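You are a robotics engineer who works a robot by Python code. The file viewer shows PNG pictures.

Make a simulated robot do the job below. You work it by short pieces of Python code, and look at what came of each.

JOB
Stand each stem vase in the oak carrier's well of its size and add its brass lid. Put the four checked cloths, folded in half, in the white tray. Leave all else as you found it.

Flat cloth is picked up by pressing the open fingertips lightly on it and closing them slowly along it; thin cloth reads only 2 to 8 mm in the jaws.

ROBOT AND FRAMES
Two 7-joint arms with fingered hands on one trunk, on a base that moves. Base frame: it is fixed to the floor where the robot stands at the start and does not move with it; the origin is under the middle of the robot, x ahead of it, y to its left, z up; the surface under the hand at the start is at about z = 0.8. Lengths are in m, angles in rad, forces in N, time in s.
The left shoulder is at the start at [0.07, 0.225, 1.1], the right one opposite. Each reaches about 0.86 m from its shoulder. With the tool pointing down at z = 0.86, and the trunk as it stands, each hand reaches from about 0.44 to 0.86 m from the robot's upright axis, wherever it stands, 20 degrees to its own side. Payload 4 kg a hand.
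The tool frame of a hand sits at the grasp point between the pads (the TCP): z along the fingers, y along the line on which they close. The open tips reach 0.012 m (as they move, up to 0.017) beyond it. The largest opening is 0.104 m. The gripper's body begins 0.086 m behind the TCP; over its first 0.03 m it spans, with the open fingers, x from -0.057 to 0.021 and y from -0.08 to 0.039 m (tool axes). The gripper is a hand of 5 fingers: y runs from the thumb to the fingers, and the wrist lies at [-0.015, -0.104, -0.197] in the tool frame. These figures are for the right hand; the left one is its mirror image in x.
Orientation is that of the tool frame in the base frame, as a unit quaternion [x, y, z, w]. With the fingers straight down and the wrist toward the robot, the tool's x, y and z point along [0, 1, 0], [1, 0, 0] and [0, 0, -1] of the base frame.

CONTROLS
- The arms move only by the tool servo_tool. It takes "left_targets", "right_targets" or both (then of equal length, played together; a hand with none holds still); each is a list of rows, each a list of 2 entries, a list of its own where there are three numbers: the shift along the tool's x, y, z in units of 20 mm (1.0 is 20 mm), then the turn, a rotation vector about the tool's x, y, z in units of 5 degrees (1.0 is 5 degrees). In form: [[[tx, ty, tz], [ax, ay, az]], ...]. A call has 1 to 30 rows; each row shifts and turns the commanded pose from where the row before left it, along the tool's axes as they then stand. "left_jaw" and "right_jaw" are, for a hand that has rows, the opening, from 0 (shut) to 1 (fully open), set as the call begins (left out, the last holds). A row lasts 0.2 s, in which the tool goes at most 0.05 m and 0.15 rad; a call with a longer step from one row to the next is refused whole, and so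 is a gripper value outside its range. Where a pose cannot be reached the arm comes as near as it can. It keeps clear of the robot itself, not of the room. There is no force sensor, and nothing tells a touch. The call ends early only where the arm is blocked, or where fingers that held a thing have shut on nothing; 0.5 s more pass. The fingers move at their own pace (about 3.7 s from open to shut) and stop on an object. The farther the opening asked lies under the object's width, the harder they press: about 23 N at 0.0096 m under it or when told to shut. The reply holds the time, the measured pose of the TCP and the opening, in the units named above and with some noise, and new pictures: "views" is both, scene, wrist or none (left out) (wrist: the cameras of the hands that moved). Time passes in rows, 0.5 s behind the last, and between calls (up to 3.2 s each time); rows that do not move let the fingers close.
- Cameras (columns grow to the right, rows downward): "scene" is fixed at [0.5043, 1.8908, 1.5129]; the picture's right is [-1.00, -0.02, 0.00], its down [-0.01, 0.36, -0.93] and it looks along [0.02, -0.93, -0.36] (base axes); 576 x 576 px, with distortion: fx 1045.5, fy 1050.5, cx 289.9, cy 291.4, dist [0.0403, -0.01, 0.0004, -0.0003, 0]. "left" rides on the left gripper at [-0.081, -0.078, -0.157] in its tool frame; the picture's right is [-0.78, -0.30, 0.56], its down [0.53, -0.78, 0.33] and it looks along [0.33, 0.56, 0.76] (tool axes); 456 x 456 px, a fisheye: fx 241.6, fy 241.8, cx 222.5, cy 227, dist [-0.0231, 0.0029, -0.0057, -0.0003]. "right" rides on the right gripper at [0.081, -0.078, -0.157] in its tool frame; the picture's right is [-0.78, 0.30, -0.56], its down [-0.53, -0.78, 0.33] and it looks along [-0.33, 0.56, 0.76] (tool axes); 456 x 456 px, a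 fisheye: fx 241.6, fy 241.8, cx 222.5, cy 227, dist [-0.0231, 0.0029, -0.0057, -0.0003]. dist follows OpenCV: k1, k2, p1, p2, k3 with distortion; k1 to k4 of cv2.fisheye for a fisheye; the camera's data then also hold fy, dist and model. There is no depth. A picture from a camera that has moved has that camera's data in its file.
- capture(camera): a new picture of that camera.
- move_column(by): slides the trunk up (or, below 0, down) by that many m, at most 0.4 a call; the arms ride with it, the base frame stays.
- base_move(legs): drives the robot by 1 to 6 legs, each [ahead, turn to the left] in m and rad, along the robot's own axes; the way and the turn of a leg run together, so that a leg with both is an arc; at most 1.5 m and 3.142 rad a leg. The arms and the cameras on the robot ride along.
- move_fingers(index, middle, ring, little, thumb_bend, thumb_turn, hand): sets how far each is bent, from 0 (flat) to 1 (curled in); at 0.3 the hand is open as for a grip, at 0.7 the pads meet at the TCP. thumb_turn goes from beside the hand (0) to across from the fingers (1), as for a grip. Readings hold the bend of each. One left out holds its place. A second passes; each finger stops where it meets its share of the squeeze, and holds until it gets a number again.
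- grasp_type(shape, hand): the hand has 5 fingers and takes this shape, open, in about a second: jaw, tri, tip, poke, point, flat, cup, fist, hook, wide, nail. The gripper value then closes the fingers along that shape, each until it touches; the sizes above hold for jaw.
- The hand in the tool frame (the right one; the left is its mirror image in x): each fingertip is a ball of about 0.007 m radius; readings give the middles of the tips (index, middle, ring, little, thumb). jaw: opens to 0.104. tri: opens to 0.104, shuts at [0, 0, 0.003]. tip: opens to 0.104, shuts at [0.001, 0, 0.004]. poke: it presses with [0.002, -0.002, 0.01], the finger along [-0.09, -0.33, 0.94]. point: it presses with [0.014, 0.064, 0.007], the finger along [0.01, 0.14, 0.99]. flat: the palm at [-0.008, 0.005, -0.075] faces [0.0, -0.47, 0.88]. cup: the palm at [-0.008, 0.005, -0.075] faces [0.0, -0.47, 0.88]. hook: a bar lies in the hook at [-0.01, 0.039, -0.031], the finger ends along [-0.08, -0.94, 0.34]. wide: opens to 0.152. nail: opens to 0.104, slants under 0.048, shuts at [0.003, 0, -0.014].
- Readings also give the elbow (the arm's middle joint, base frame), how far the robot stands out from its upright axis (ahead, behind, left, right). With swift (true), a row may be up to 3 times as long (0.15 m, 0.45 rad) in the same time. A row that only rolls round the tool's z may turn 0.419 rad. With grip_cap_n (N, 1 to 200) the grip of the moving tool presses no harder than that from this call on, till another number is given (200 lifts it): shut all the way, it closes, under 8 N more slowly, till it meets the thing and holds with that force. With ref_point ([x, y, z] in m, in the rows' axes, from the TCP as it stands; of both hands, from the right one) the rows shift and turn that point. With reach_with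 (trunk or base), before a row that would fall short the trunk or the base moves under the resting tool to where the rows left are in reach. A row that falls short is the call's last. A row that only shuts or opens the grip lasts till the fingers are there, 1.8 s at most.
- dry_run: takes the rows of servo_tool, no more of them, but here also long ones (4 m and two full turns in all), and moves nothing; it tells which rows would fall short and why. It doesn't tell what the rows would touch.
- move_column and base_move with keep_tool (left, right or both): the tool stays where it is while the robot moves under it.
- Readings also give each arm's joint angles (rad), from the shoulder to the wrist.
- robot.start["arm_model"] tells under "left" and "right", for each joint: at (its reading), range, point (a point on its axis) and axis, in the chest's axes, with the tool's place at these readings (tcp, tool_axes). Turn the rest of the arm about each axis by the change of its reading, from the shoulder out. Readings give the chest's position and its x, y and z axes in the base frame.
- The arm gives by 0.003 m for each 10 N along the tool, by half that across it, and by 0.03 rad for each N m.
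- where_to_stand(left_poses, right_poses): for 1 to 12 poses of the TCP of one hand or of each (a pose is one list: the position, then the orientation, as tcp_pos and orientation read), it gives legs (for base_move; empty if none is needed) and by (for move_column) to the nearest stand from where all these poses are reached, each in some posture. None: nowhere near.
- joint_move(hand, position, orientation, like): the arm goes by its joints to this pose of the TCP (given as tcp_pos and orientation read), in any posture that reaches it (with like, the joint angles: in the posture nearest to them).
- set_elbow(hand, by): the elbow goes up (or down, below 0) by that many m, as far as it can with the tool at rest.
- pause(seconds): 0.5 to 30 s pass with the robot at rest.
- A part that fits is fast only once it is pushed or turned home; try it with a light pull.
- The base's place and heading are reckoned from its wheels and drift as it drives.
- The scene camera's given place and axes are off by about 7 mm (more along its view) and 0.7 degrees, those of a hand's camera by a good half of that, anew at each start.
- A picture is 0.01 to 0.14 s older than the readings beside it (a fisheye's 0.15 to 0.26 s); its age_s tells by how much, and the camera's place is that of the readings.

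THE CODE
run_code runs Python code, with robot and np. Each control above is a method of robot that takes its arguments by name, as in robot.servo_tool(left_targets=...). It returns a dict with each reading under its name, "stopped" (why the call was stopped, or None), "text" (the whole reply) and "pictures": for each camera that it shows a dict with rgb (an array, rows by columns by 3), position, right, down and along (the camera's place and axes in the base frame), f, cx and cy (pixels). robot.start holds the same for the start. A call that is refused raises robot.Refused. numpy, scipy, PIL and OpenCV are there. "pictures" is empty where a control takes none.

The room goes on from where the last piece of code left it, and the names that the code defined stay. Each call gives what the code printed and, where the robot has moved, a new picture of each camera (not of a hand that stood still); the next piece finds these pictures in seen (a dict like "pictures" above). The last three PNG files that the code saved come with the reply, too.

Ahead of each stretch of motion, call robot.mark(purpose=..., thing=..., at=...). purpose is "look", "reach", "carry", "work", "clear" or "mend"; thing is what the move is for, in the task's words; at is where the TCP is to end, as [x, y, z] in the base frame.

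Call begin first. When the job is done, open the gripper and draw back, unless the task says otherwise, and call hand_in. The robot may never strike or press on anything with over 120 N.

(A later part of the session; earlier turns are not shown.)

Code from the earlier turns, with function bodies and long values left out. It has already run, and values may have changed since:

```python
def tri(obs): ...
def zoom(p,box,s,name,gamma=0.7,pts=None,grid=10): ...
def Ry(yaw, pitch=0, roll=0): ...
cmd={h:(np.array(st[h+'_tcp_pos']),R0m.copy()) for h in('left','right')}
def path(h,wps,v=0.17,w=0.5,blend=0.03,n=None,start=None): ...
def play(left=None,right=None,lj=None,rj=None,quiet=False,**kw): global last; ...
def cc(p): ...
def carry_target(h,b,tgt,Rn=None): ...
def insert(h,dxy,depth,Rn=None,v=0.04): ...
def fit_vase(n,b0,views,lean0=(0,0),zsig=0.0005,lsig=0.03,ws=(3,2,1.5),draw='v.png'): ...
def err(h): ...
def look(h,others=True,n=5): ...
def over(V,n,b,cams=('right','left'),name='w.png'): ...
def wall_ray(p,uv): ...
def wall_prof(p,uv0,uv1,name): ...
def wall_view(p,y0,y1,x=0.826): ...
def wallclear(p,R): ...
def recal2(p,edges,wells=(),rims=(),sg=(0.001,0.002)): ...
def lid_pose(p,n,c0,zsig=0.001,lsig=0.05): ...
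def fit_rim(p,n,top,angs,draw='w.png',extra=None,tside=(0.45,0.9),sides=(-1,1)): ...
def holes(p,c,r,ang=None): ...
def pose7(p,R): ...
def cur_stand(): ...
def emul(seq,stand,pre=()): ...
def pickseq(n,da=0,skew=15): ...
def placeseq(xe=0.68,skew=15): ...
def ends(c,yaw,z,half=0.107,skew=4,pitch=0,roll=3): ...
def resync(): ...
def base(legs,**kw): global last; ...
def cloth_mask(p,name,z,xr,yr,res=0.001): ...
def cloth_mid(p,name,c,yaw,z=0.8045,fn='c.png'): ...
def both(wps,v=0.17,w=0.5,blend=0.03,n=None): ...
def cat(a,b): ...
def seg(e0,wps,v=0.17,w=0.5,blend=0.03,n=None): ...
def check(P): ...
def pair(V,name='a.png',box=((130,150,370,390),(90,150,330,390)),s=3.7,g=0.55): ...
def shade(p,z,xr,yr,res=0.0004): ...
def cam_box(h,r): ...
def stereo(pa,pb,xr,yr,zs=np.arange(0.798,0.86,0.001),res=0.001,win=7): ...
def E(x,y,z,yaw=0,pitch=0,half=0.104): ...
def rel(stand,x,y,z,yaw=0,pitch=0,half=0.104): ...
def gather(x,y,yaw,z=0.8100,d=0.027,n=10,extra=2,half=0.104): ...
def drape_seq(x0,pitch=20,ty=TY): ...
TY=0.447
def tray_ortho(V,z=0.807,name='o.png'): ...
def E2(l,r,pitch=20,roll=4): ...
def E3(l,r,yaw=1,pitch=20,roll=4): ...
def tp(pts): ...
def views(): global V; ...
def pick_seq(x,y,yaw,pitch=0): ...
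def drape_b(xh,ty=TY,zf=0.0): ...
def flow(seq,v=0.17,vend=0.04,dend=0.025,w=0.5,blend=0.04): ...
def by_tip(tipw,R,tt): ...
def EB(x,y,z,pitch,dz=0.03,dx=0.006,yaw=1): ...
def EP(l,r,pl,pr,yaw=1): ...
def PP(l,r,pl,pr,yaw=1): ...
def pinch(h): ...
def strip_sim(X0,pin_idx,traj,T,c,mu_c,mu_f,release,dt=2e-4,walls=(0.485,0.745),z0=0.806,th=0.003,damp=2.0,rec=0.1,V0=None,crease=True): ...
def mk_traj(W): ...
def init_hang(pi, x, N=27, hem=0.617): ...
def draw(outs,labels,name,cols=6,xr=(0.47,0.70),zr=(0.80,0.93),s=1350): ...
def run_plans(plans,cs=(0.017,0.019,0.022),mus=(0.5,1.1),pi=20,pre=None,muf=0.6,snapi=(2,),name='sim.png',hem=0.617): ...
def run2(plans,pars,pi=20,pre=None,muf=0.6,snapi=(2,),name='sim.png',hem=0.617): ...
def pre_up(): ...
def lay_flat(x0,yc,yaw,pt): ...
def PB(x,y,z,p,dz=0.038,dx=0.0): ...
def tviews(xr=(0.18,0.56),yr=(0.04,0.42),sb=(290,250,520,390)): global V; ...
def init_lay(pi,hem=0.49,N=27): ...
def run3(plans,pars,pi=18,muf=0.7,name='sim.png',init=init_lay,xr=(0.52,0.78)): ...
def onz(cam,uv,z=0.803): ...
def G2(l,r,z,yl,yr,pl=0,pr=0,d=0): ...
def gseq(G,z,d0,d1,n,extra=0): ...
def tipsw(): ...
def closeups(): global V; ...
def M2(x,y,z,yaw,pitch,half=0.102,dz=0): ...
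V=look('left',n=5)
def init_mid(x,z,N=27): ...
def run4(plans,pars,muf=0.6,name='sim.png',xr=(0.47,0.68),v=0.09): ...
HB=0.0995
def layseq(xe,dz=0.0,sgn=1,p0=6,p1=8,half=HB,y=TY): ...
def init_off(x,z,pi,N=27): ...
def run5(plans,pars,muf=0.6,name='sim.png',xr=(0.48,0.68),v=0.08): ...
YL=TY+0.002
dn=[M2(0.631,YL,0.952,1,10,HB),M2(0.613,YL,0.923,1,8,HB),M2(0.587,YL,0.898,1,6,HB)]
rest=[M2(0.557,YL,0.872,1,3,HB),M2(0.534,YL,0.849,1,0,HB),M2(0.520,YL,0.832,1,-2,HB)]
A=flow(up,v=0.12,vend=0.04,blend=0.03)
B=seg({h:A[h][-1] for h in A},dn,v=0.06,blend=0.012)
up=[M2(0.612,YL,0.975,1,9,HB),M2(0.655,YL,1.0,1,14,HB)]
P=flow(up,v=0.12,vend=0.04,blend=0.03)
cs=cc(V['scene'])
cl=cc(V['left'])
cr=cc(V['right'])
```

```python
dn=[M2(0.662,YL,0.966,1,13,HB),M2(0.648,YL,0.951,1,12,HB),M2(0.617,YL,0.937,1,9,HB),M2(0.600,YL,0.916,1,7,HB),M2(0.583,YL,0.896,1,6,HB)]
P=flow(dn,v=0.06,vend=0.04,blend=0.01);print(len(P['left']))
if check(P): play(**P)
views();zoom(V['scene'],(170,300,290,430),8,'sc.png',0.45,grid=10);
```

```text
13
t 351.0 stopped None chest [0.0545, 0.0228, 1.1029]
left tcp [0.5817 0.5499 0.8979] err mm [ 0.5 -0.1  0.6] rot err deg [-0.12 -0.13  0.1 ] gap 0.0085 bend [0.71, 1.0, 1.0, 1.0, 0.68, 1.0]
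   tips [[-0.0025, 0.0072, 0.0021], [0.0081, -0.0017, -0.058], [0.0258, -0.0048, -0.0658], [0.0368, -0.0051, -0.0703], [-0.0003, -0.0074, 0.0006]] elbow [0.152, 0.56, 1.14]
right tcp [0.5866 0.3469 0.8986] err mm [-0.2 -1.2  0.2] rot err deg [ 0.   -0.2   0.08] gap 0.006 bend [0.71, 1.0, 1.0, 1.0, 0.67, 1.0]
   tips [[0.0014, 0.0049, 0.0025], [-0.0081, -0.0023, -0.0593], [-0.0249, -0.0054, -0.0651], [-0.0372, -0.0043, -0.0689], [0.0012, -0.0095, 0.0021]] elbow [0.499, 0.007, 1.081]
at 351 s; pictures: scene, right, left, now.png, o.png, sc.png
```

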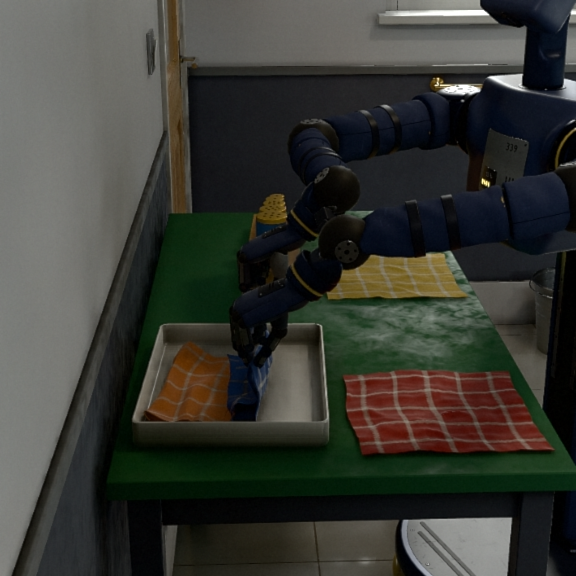

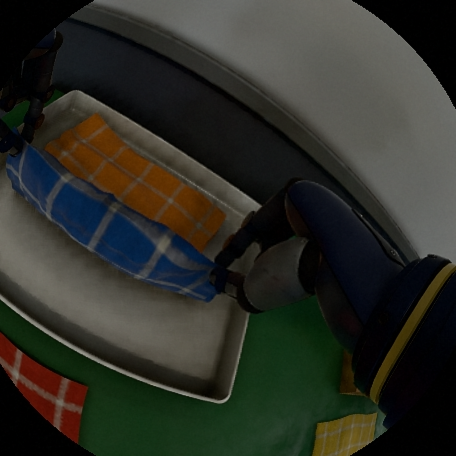

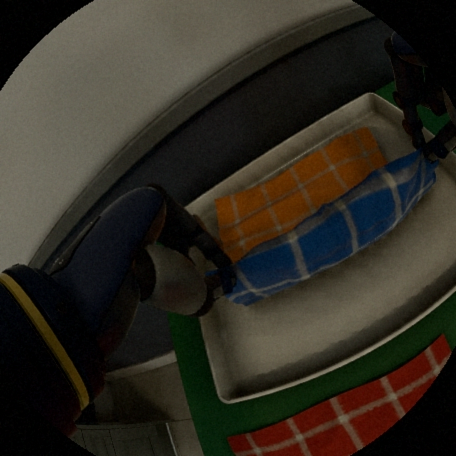

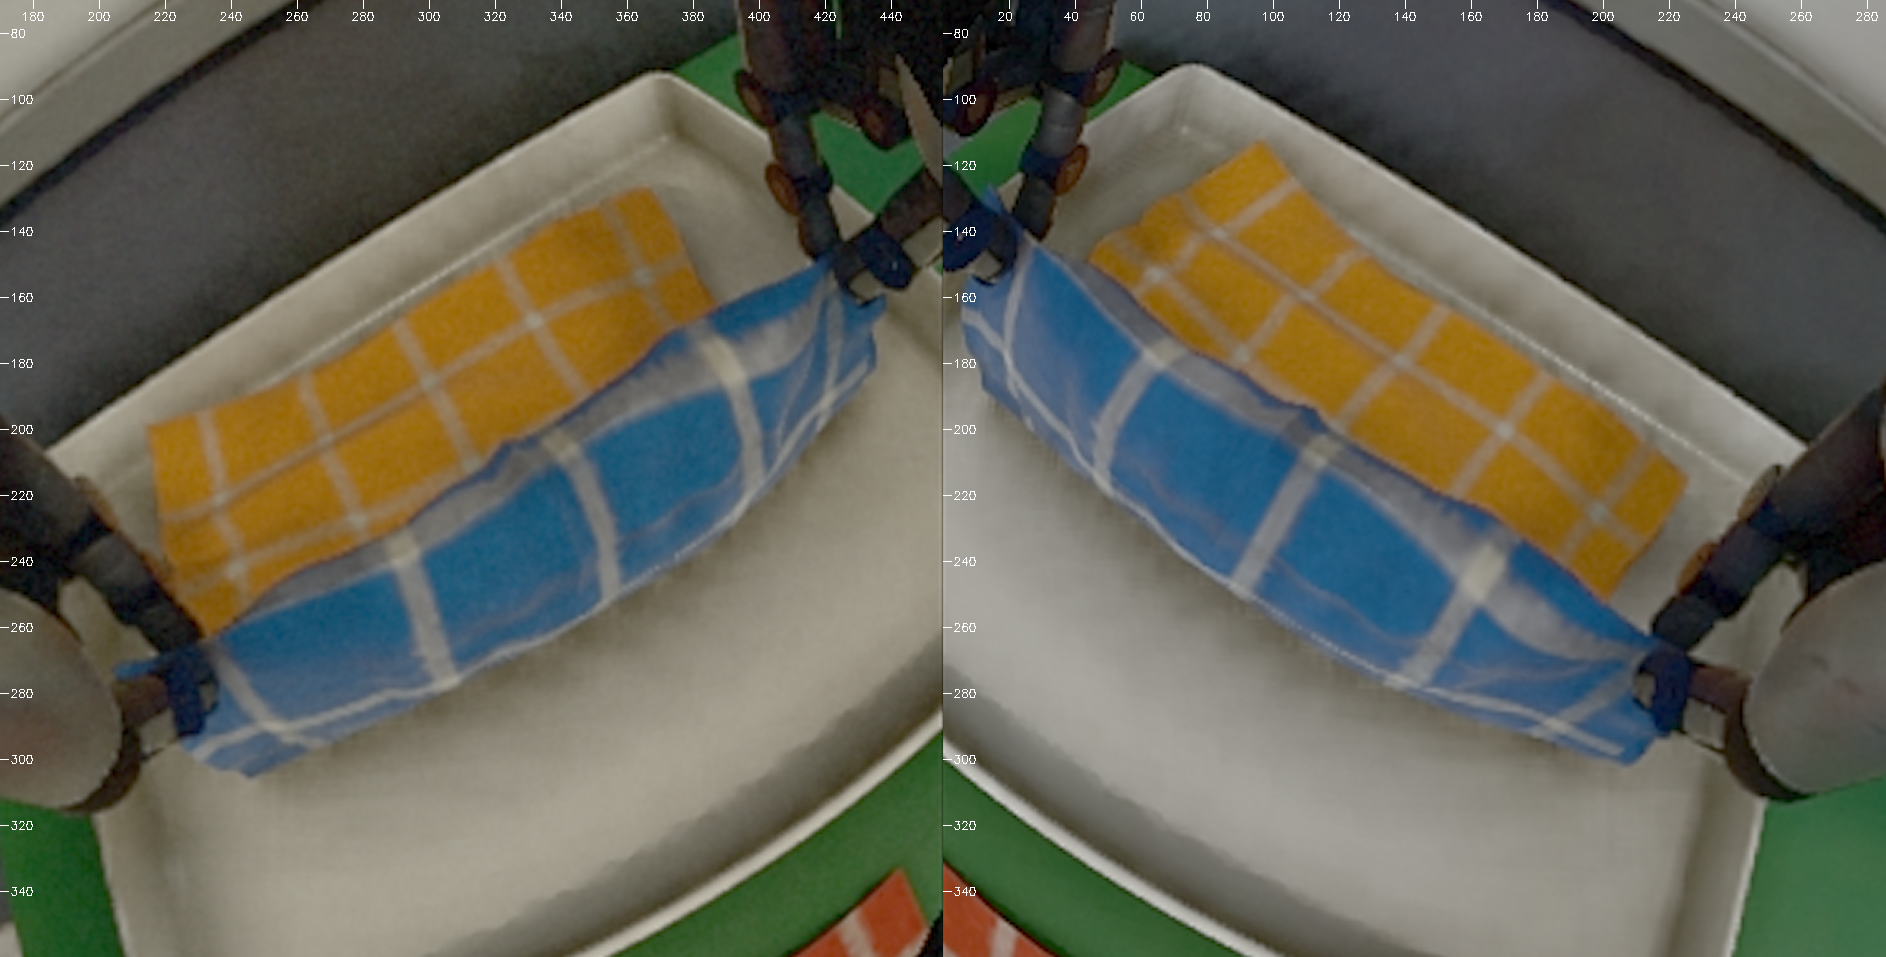

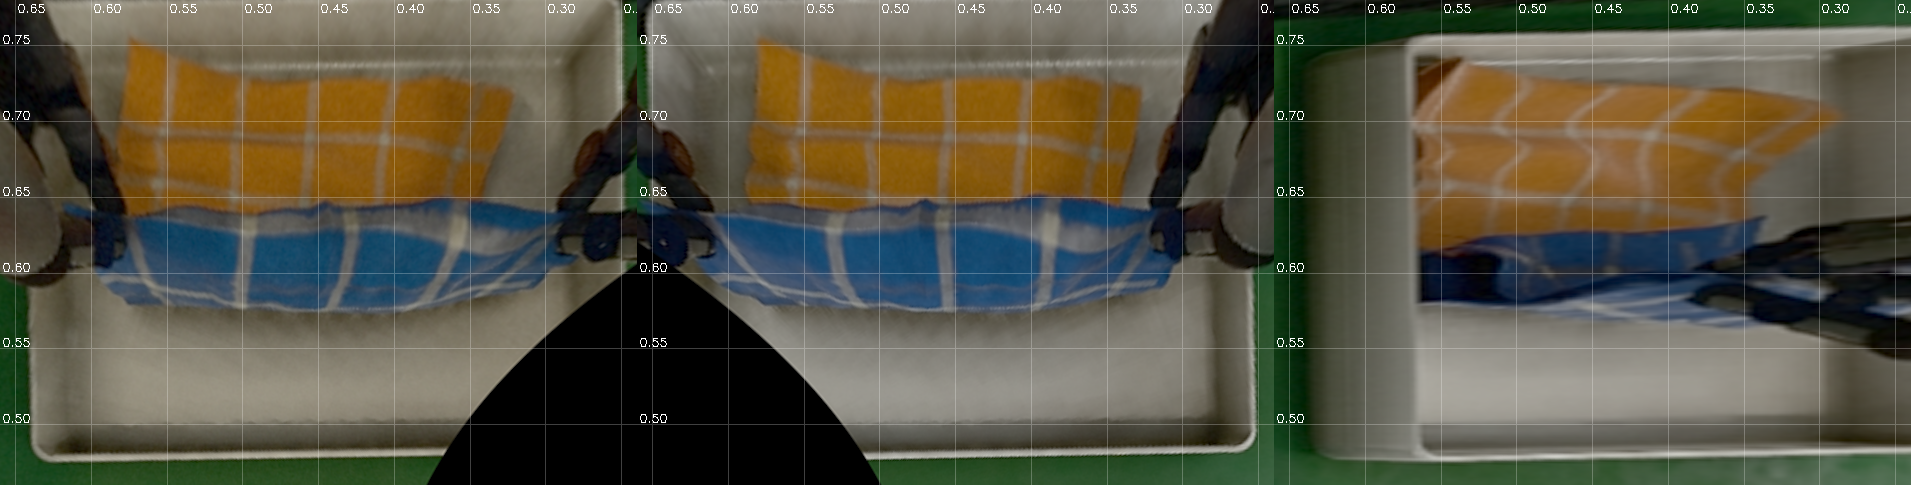

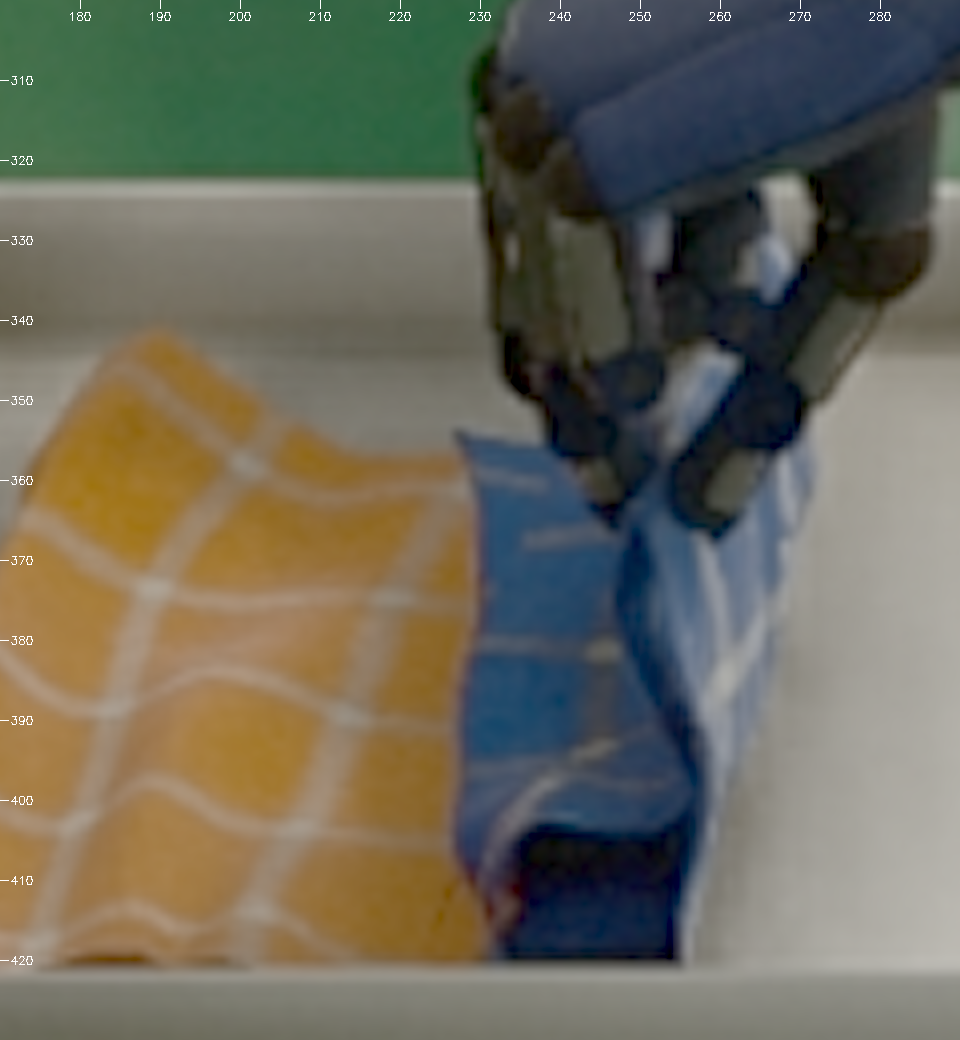

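```python
def M3(xl,xr,y,z,p,half=HB): return PP((xl,y+half,z),(xr,y-half,z),p,p,1)
rest=[M3(0.550,0.559,YL,0.874,3),M3(0.527,0.538,YL,0.851,0),M3(0.514,0.526,YL,0.833,-2)]
P=flow(rest,v=0.08,vend=0.03,blend=0.015);print(len(P['left']))
if check(P): play(**P)
views();zoom(V['scene'],(190,300,340,440),7,'sc.png',0.45,grid=10);tipsw()
```

```text
8
t 353.0 stopped None chest [0.0544, 0.0229, 1.1026]
left tcp [0.5145 0.5494 0.8352] err mm [ 0.4 -0.6  1. ] rot err deg [-0.03 -0.01  0.15] gap 0.0084 bend [0.71, 1.0, 1.0, 1.0, 0.68, 1.0]
   tips [[-0.0025, 0.0072, 0.0021], [0.0081, -0.0017, -0.058], [0.0258, -0.0048, -0.0658], [0.0368, -0.0051, -0.0703], [-0.0003, -0.0074, 0.0006]] elbow [0.122, 0.571, 1.1331]
right tcp [0.528  0.3475 0.8358] err mm [-0.4 -0.6  0.7] rot err deg [-0.01 -0.17 -0.04] gap 0.006 bend [0.71, 1.0, 1.0, 1.0, 0.67, 1.0]
   tips [[0.0014, 0.0049, 0.0025], [-0.0081, -0.0023, -0.0593], [-0.0249, -0.0054, -0.0651], [-0.0372, -0.0043, -0.0689], [0.0012, -0.0095, 0.0021]] elbow [0.491, 0.012, 1.044]
left index [0.5217 0.5469 0.833 ] thumb [0.5071 0.5489 0.8349]
right index [0.5328 0.3492 0.8332] thumb [0.5184 0.3487 0.8341]
at 353 s; pictures: scene, right, left, now.png, o.png, sc.png
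```

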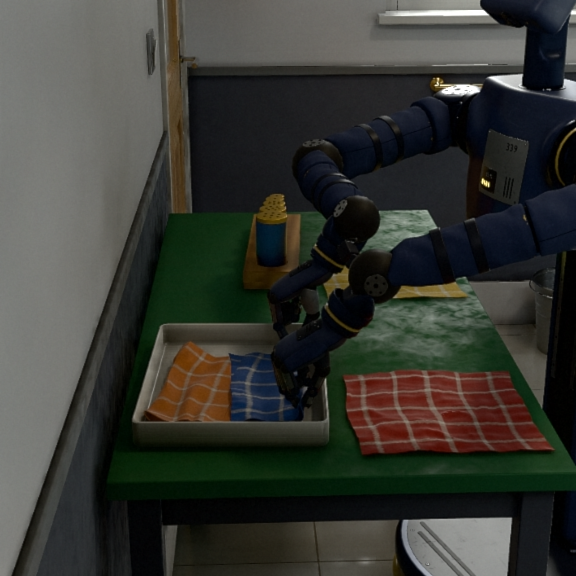

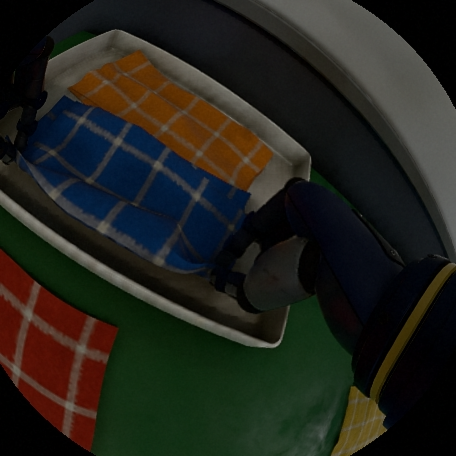

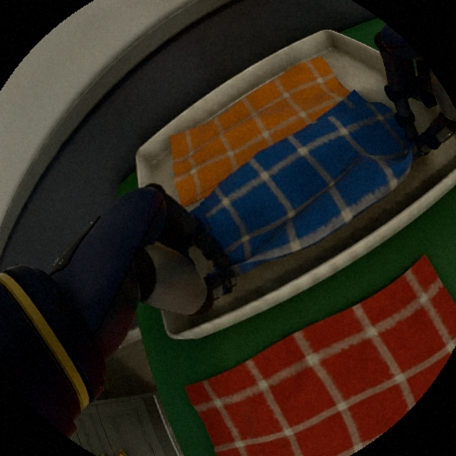

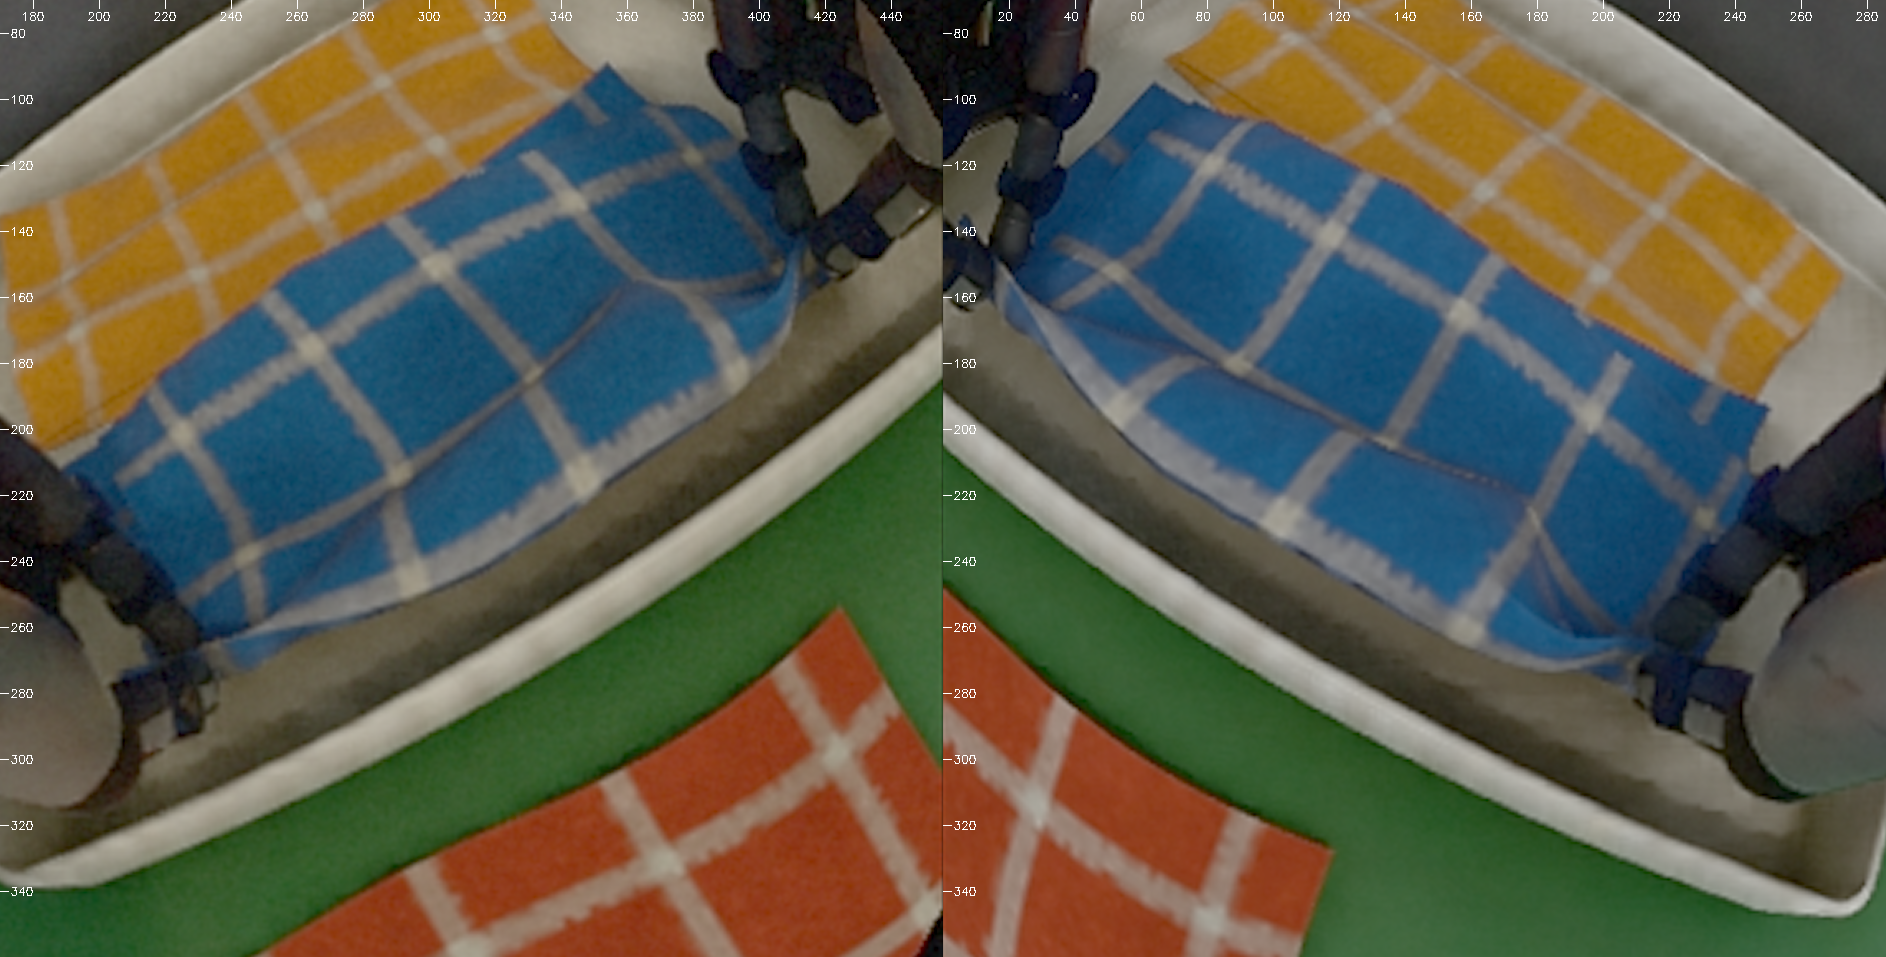

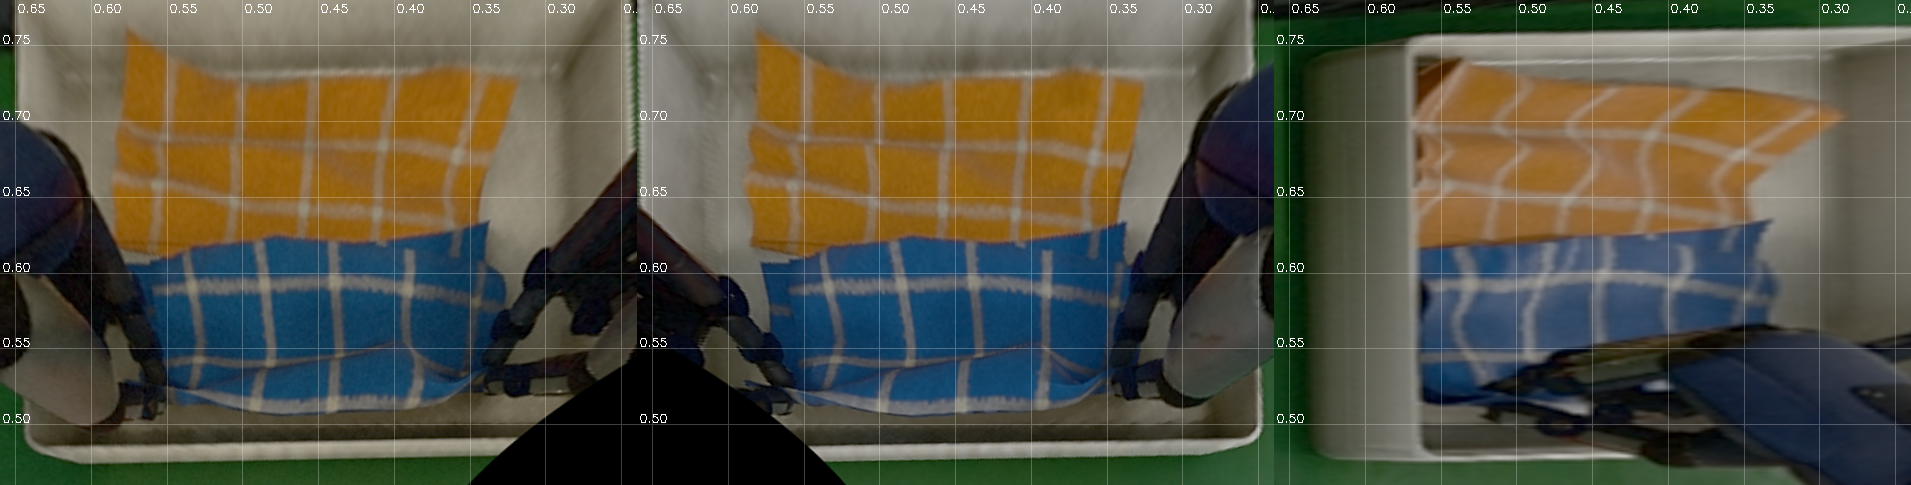

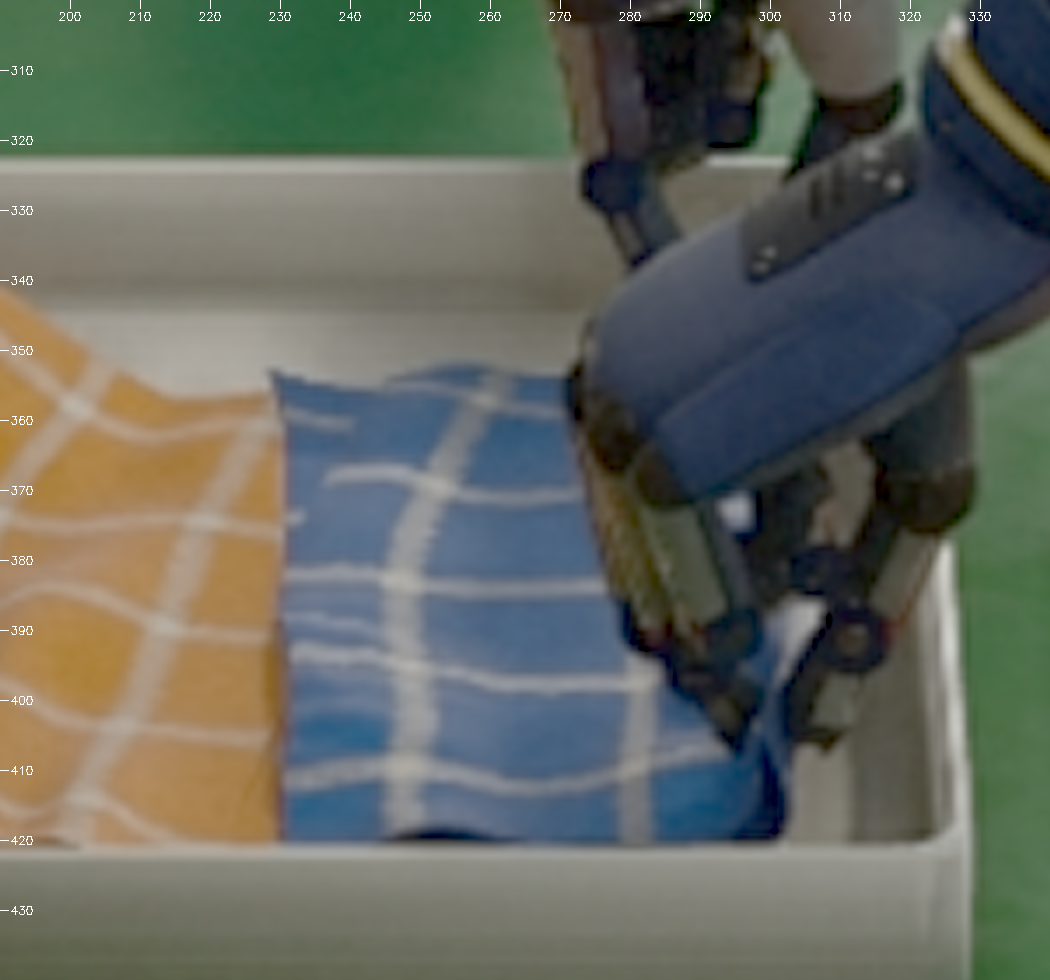

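```python
def red_seq(p=0):
    g=lambda z:G2(l=(0.307,0.617),r=(0.319,0.413),z=(z,z),yl=3,yr=3,pl=p,pr=p)
    return [g(0.88),g(0.81),g(0.86),E(0.34,0.51,0.95,3,4,0.101),E(0.42,0.49,0.99,2,8,0.101),E(0.6,0.46,1.0,1,18,0.101),E(0.735,0.45,0.975,1,30,0.101),E(0.70,0.45,0.945,1,25,0.101),E(0.605,0.45,0.84,1,10,0.101)]
c=cur_stand();print(c)
for hd in(24.3,32,38,44,50):
    for dx,dy in((0,0),):
        print(hd,emul(red_seq(),(c[0]+dx,c[1]+dy,hd,c[3])))
```

```text
[ 0.0544  0.0229 24.2941  1.1026]
24.3 right hand would fall short: row 1, 2, 3, 4, 5 (row 1: the arm would meet the robot's body; short by 0.055 m and 0.017 rad; another posture of the arm reaches the last po
32 OK
38 left hand would fall short: row 7 (row 7: the arm is stretched; short by 0.035 m and 0.052 rad; another posture of the arm reaches the last pose; with reach_with the robo
44 left hand would fall short: row 7, 8, 9 (row 7: the arm is stretched; short by 0.075 m and 0.105 rad; another posture of the arm reaches the last pose; with reach_with th
50 left hand would fall short: row 7, 8, 9 (row 7: the arm is stretched; short by 0.118 m and 0.175 rad; no clear posture reaches the last pose from here; it does with the b
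at 353 s; pictures: scene
```

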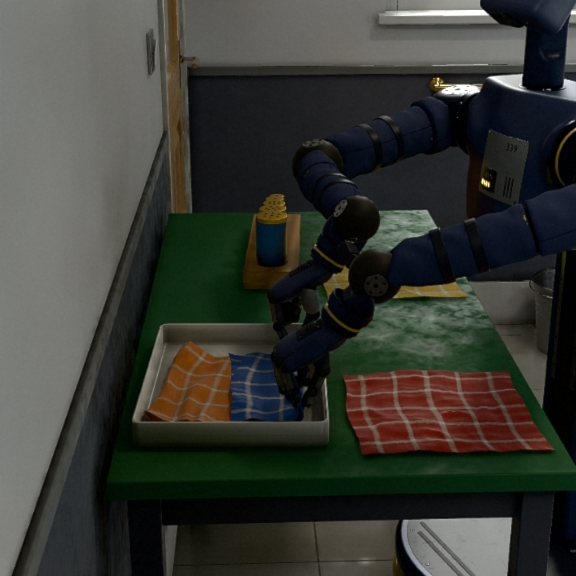

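```python
for hd in(29,30.5,34,35.5): print(hd,emul(red_seq(),(c[0],c[1],hd,c[3]))[:150])
robot.mark(purpose='clear',thing='blue checked cloth',at=[0.51,0.45,0.90])
P={}
for h in('left','right'):
    p,R=cmd[h];R2=Ry(-5,0,-4 if h=='left' else 4)
    P[h]=[(p+[0.002,0,0],R),(p+[0.005,0,0.002],R),(p+[0.008,0,0.008],R)]+path(h,[(p+[0.010,0,0.045],None),(p+[-0.015,0.005 if h=='left' else -0.005,0.075],R2)],n=7,start=(p+[0.008,0,0.008],R))
if check(P): play(**P,lj=0.46,rj=0.46)
views()
```

```text
29 right hand would fall short: row 1, 2, 3, 4 (row 1: the arm would meet the robot's body; short by 0.018 m and 0.0 rad; another posture of the arm reac
30.5 right hand would fall short: row 1, 2, 3 (row 1: the arm would meet the robot's body; short by 0.004 m and 0.0 rad; another posture of the arm reaches
34 left hand would fall short: row 7 (row 7: the arm is stretched; short by 0.01 m and 0.017 rad; another posture of the arm reaches the last pose; with 
35.5 left hand would fall short: row 7 (row 7: the arm is stretched; short by 0.019 m and 0.035 rad; another posture of the arm reaches the last pose; with
t 355.4 stopped None chest [0.0544, 0.0229, 1.1029]
left tcp [0.4995 0.5552 0.9108] err mm [0.4 0.2 1.6] rot err deg [0.04 0.23 0.13] gap 0.0466 bend [0.51, 0.93, 0.95, 0.96, 0.52, 1.0]
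   tips [[-0.0006, 0.0304, 0.004], [0.0081, -0.0042, -0.0471], [0.0252, -0.0064, -0.0553], [0.0358, -0.0076, -0.062], [0.0003, -0.0325, 0.0028]] elbow [0.092, 0.576, 1.153]
right tcp [0.5131 0.3418 0.9106] err mm [-0.3 -1.3  0.5] rot err deg [ 0.3  -0.07 -0.19] gap 0.0479 bend [0.51, 0.93, 0.95, 0.96, 0.51, 1.0]
   tips [[-0.0003, 0.03, 0.0038], [-0.0083, -0.0039, -0.0466], [-0.0246, -0.0069, -0.0546], [-0.0352, -0.008, -0.0616], [0.0006, -0.0314, 0.0034]] elbow [0.49, 0.022, 1.11]
at 355 s; pictures: scene, right, left, now.png, sc.png, o.png
```

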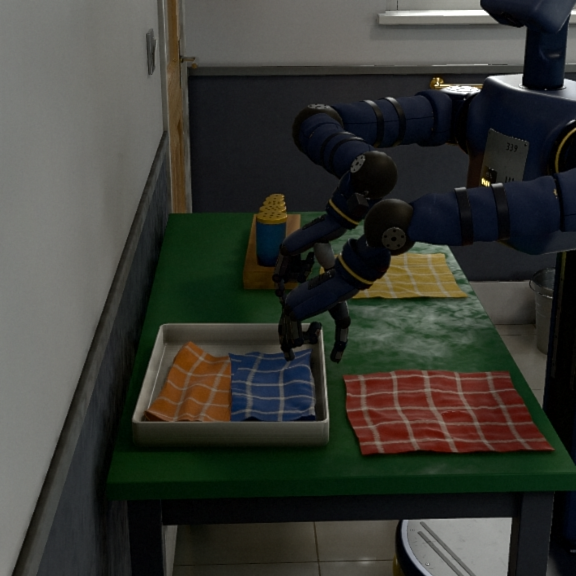

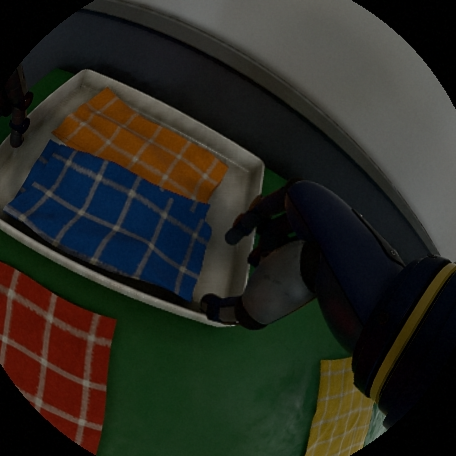

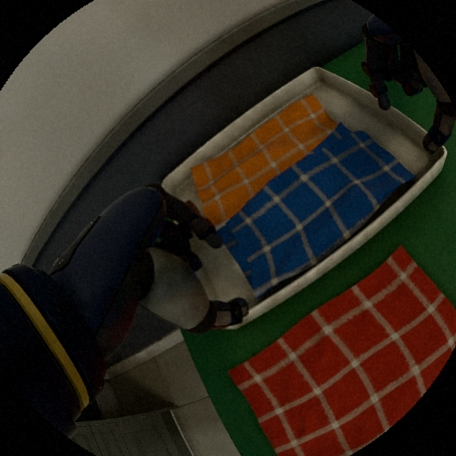

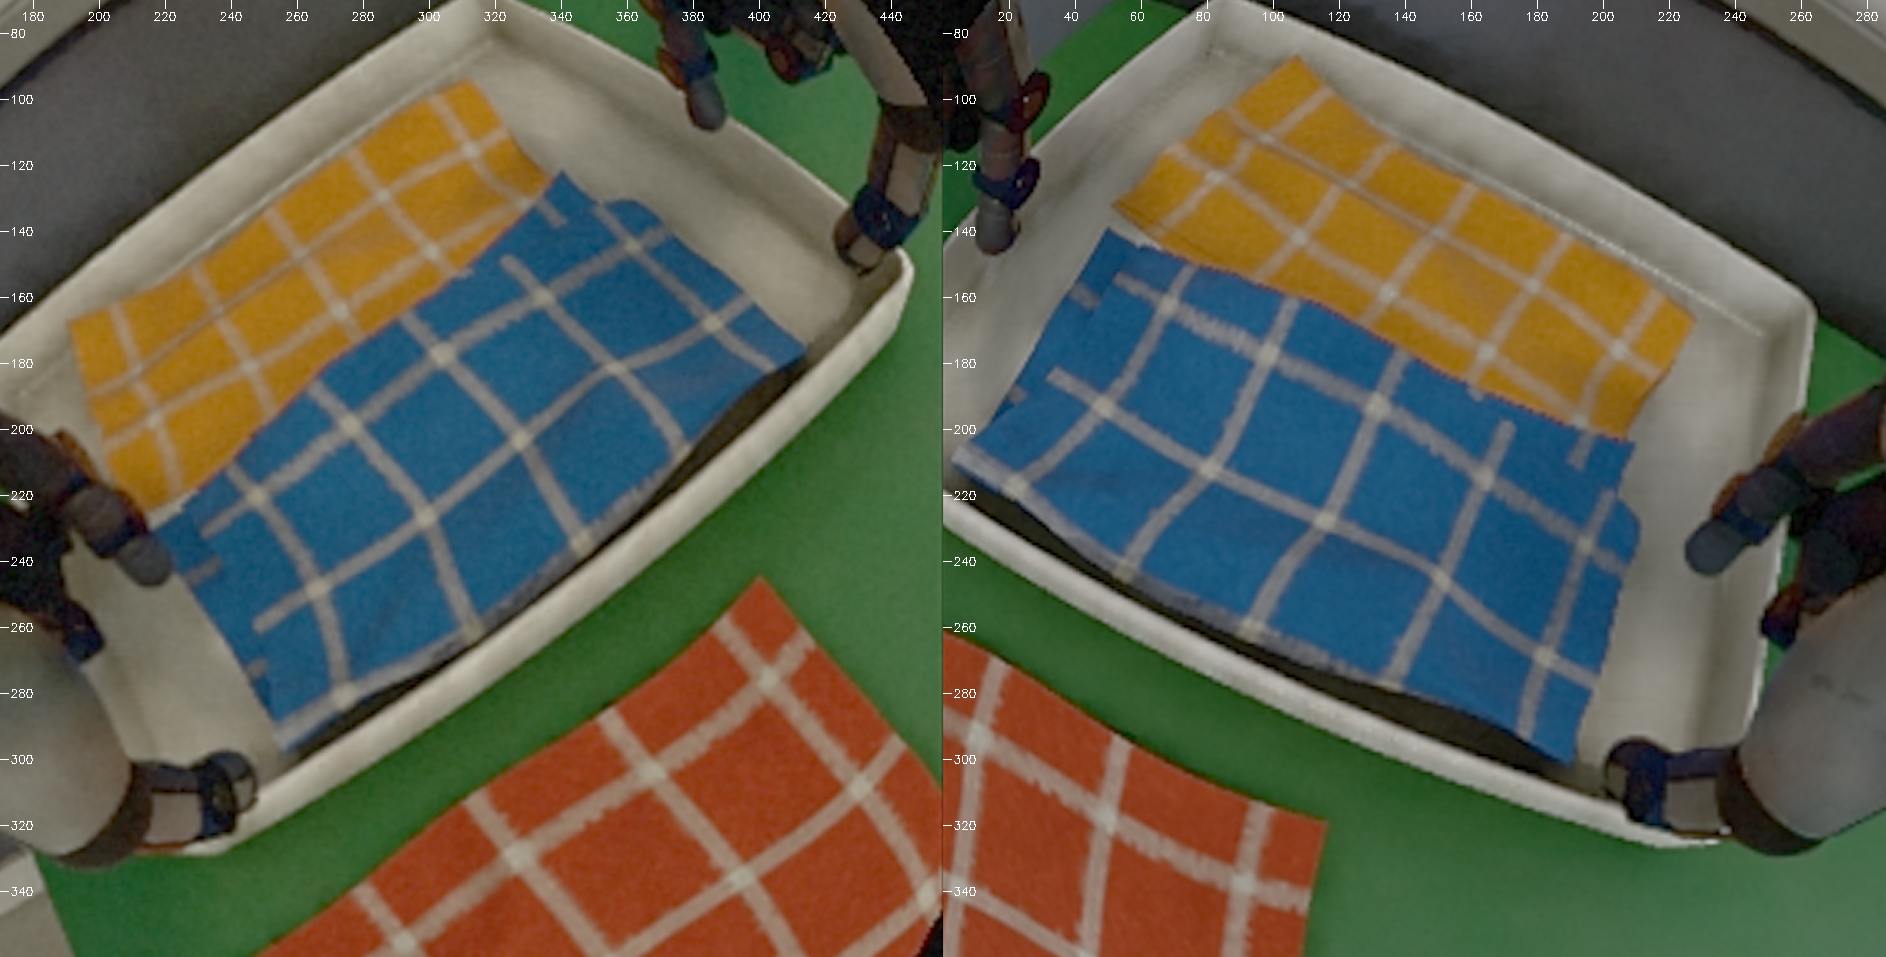

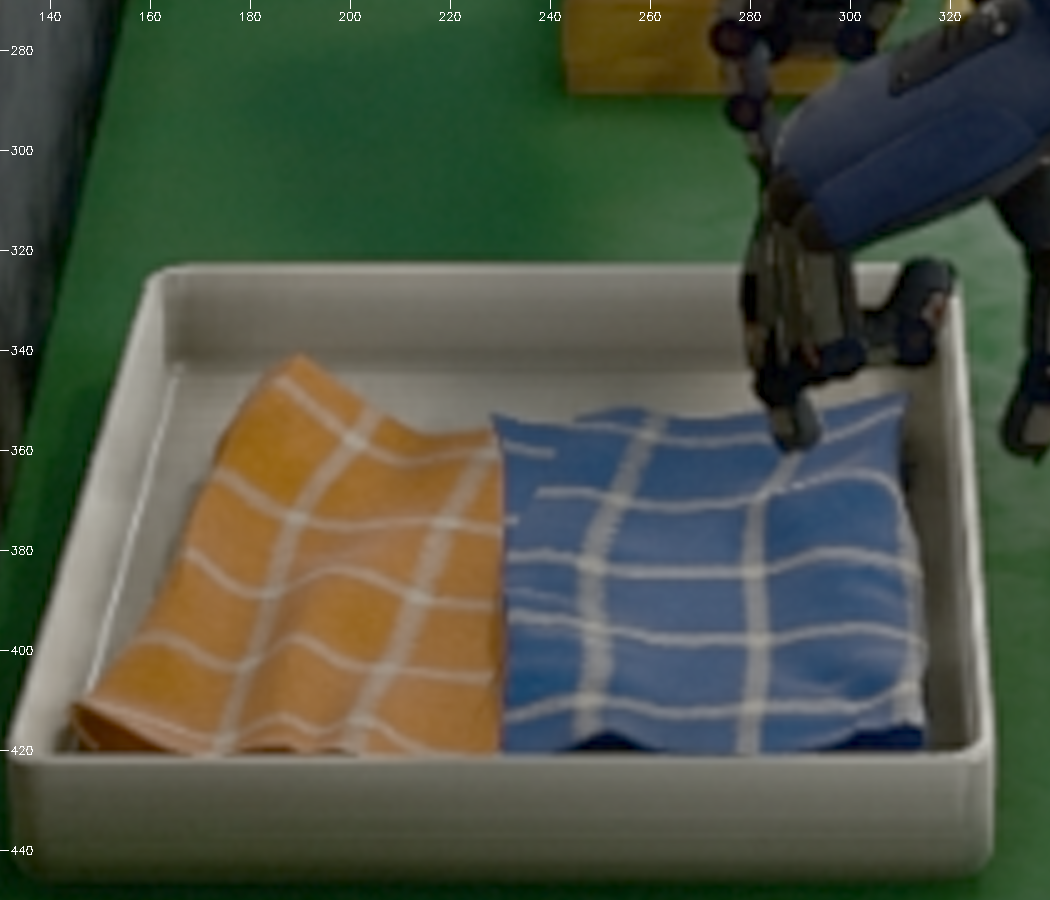

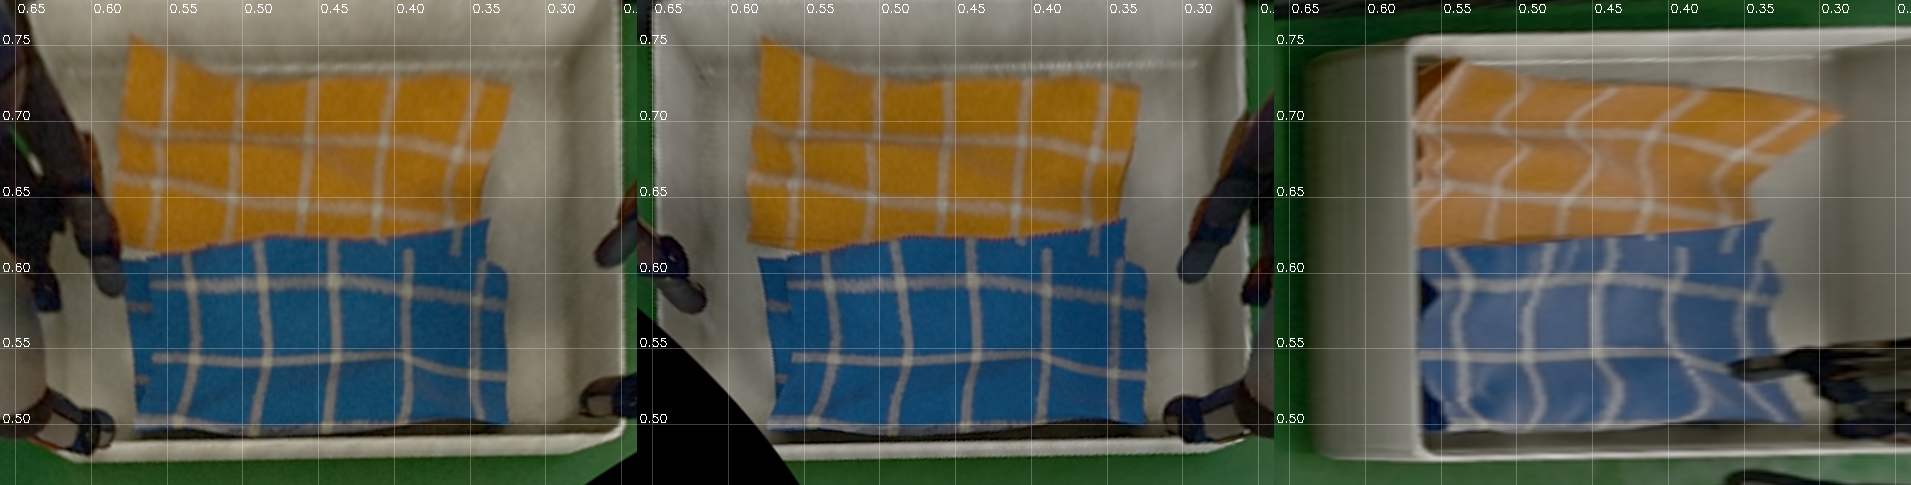

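```python
robot.mark(purpose='reach',thing='red checked cloth',at=[0.307,0.617,0.812])
base([[0,9.3]])
GR=dict(l=(0.307,0.617),r=(0.319,0.413),yl=3,yr=3,pl=0,pr=0.7)
seq=[G2(z=(0.885,0.885),d=-0.02,**GR),G2(z=(0.842,0.842),**GR)]
P=flow(seq,v=0.16,vend=0.04,blend=0.03);print(len(P['left']))
if check(P): play(**P)
tviews((0.14,0.52),(0.33,0.70),(320,320,576,480));tipsw()
```

```text
stopped None t 356.8 odo [0.0537, 0.0252, 0.587] stand [ 0.0536  0.023  33.6058  1.1029] out [0.68, 0.27, 0.56, 0.31]
left [0.4067 0.62   0.9103] yaw [-4.1  0.1  4.5]
right [0.4548 0.4124 0.911 ] yaw [4.1 0.2 4.2]
8
t 358.9 stopped None chest [0.0543, 0.0226, 1.106]
left tcp [0.3077 0.6168 0.8422] err mm [ 0.7 -0.2  0.2] rot err deg [ 0.11 -0.05  0.16] gap 0.0466 bend [0.51, 0.93, 0.95, 0.96, 0.52, 1.0]
   tips [[-0.0006, 0.0304, 0.004], [0.0081, -0.0042, -0.0471], [0.0252, -0.0064, -0.0553], [0.0358, -0.0076, -0.062], [0.0003, -0.0325, 0.0028]] elbow [-0.09, 0.57, 1.12]
right tcp [0.3189 0.4129 0.8417] err mm [-0.1 -0.1 -0.3] rot err deg [0.19 0.27 0.15] gap 0.0479 bend [0.51, 0.93, 0.95, 0.96, 0.51, 1.0]
   tips [[-0.0003, 0.03, 0.0038], [-0.0083, -0.0039, -0.0466], [-0.0246, -0.0069, -0.0546], [-0.0352, -0.008, -0.0616], [0.0006, -0.0314, 0.0034]] elbow [0.42, 0.146, 1.063]
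left index [0.3381 0.6176 0.8383] thumb [0.2752 0.6151 0.8394]
right index [0.3489 0.4145 0.8381] thumb [0.2875 0.412  0.8381]
at 359 s; pictures: scene, right, left, o.png, sc.png, now.png
```

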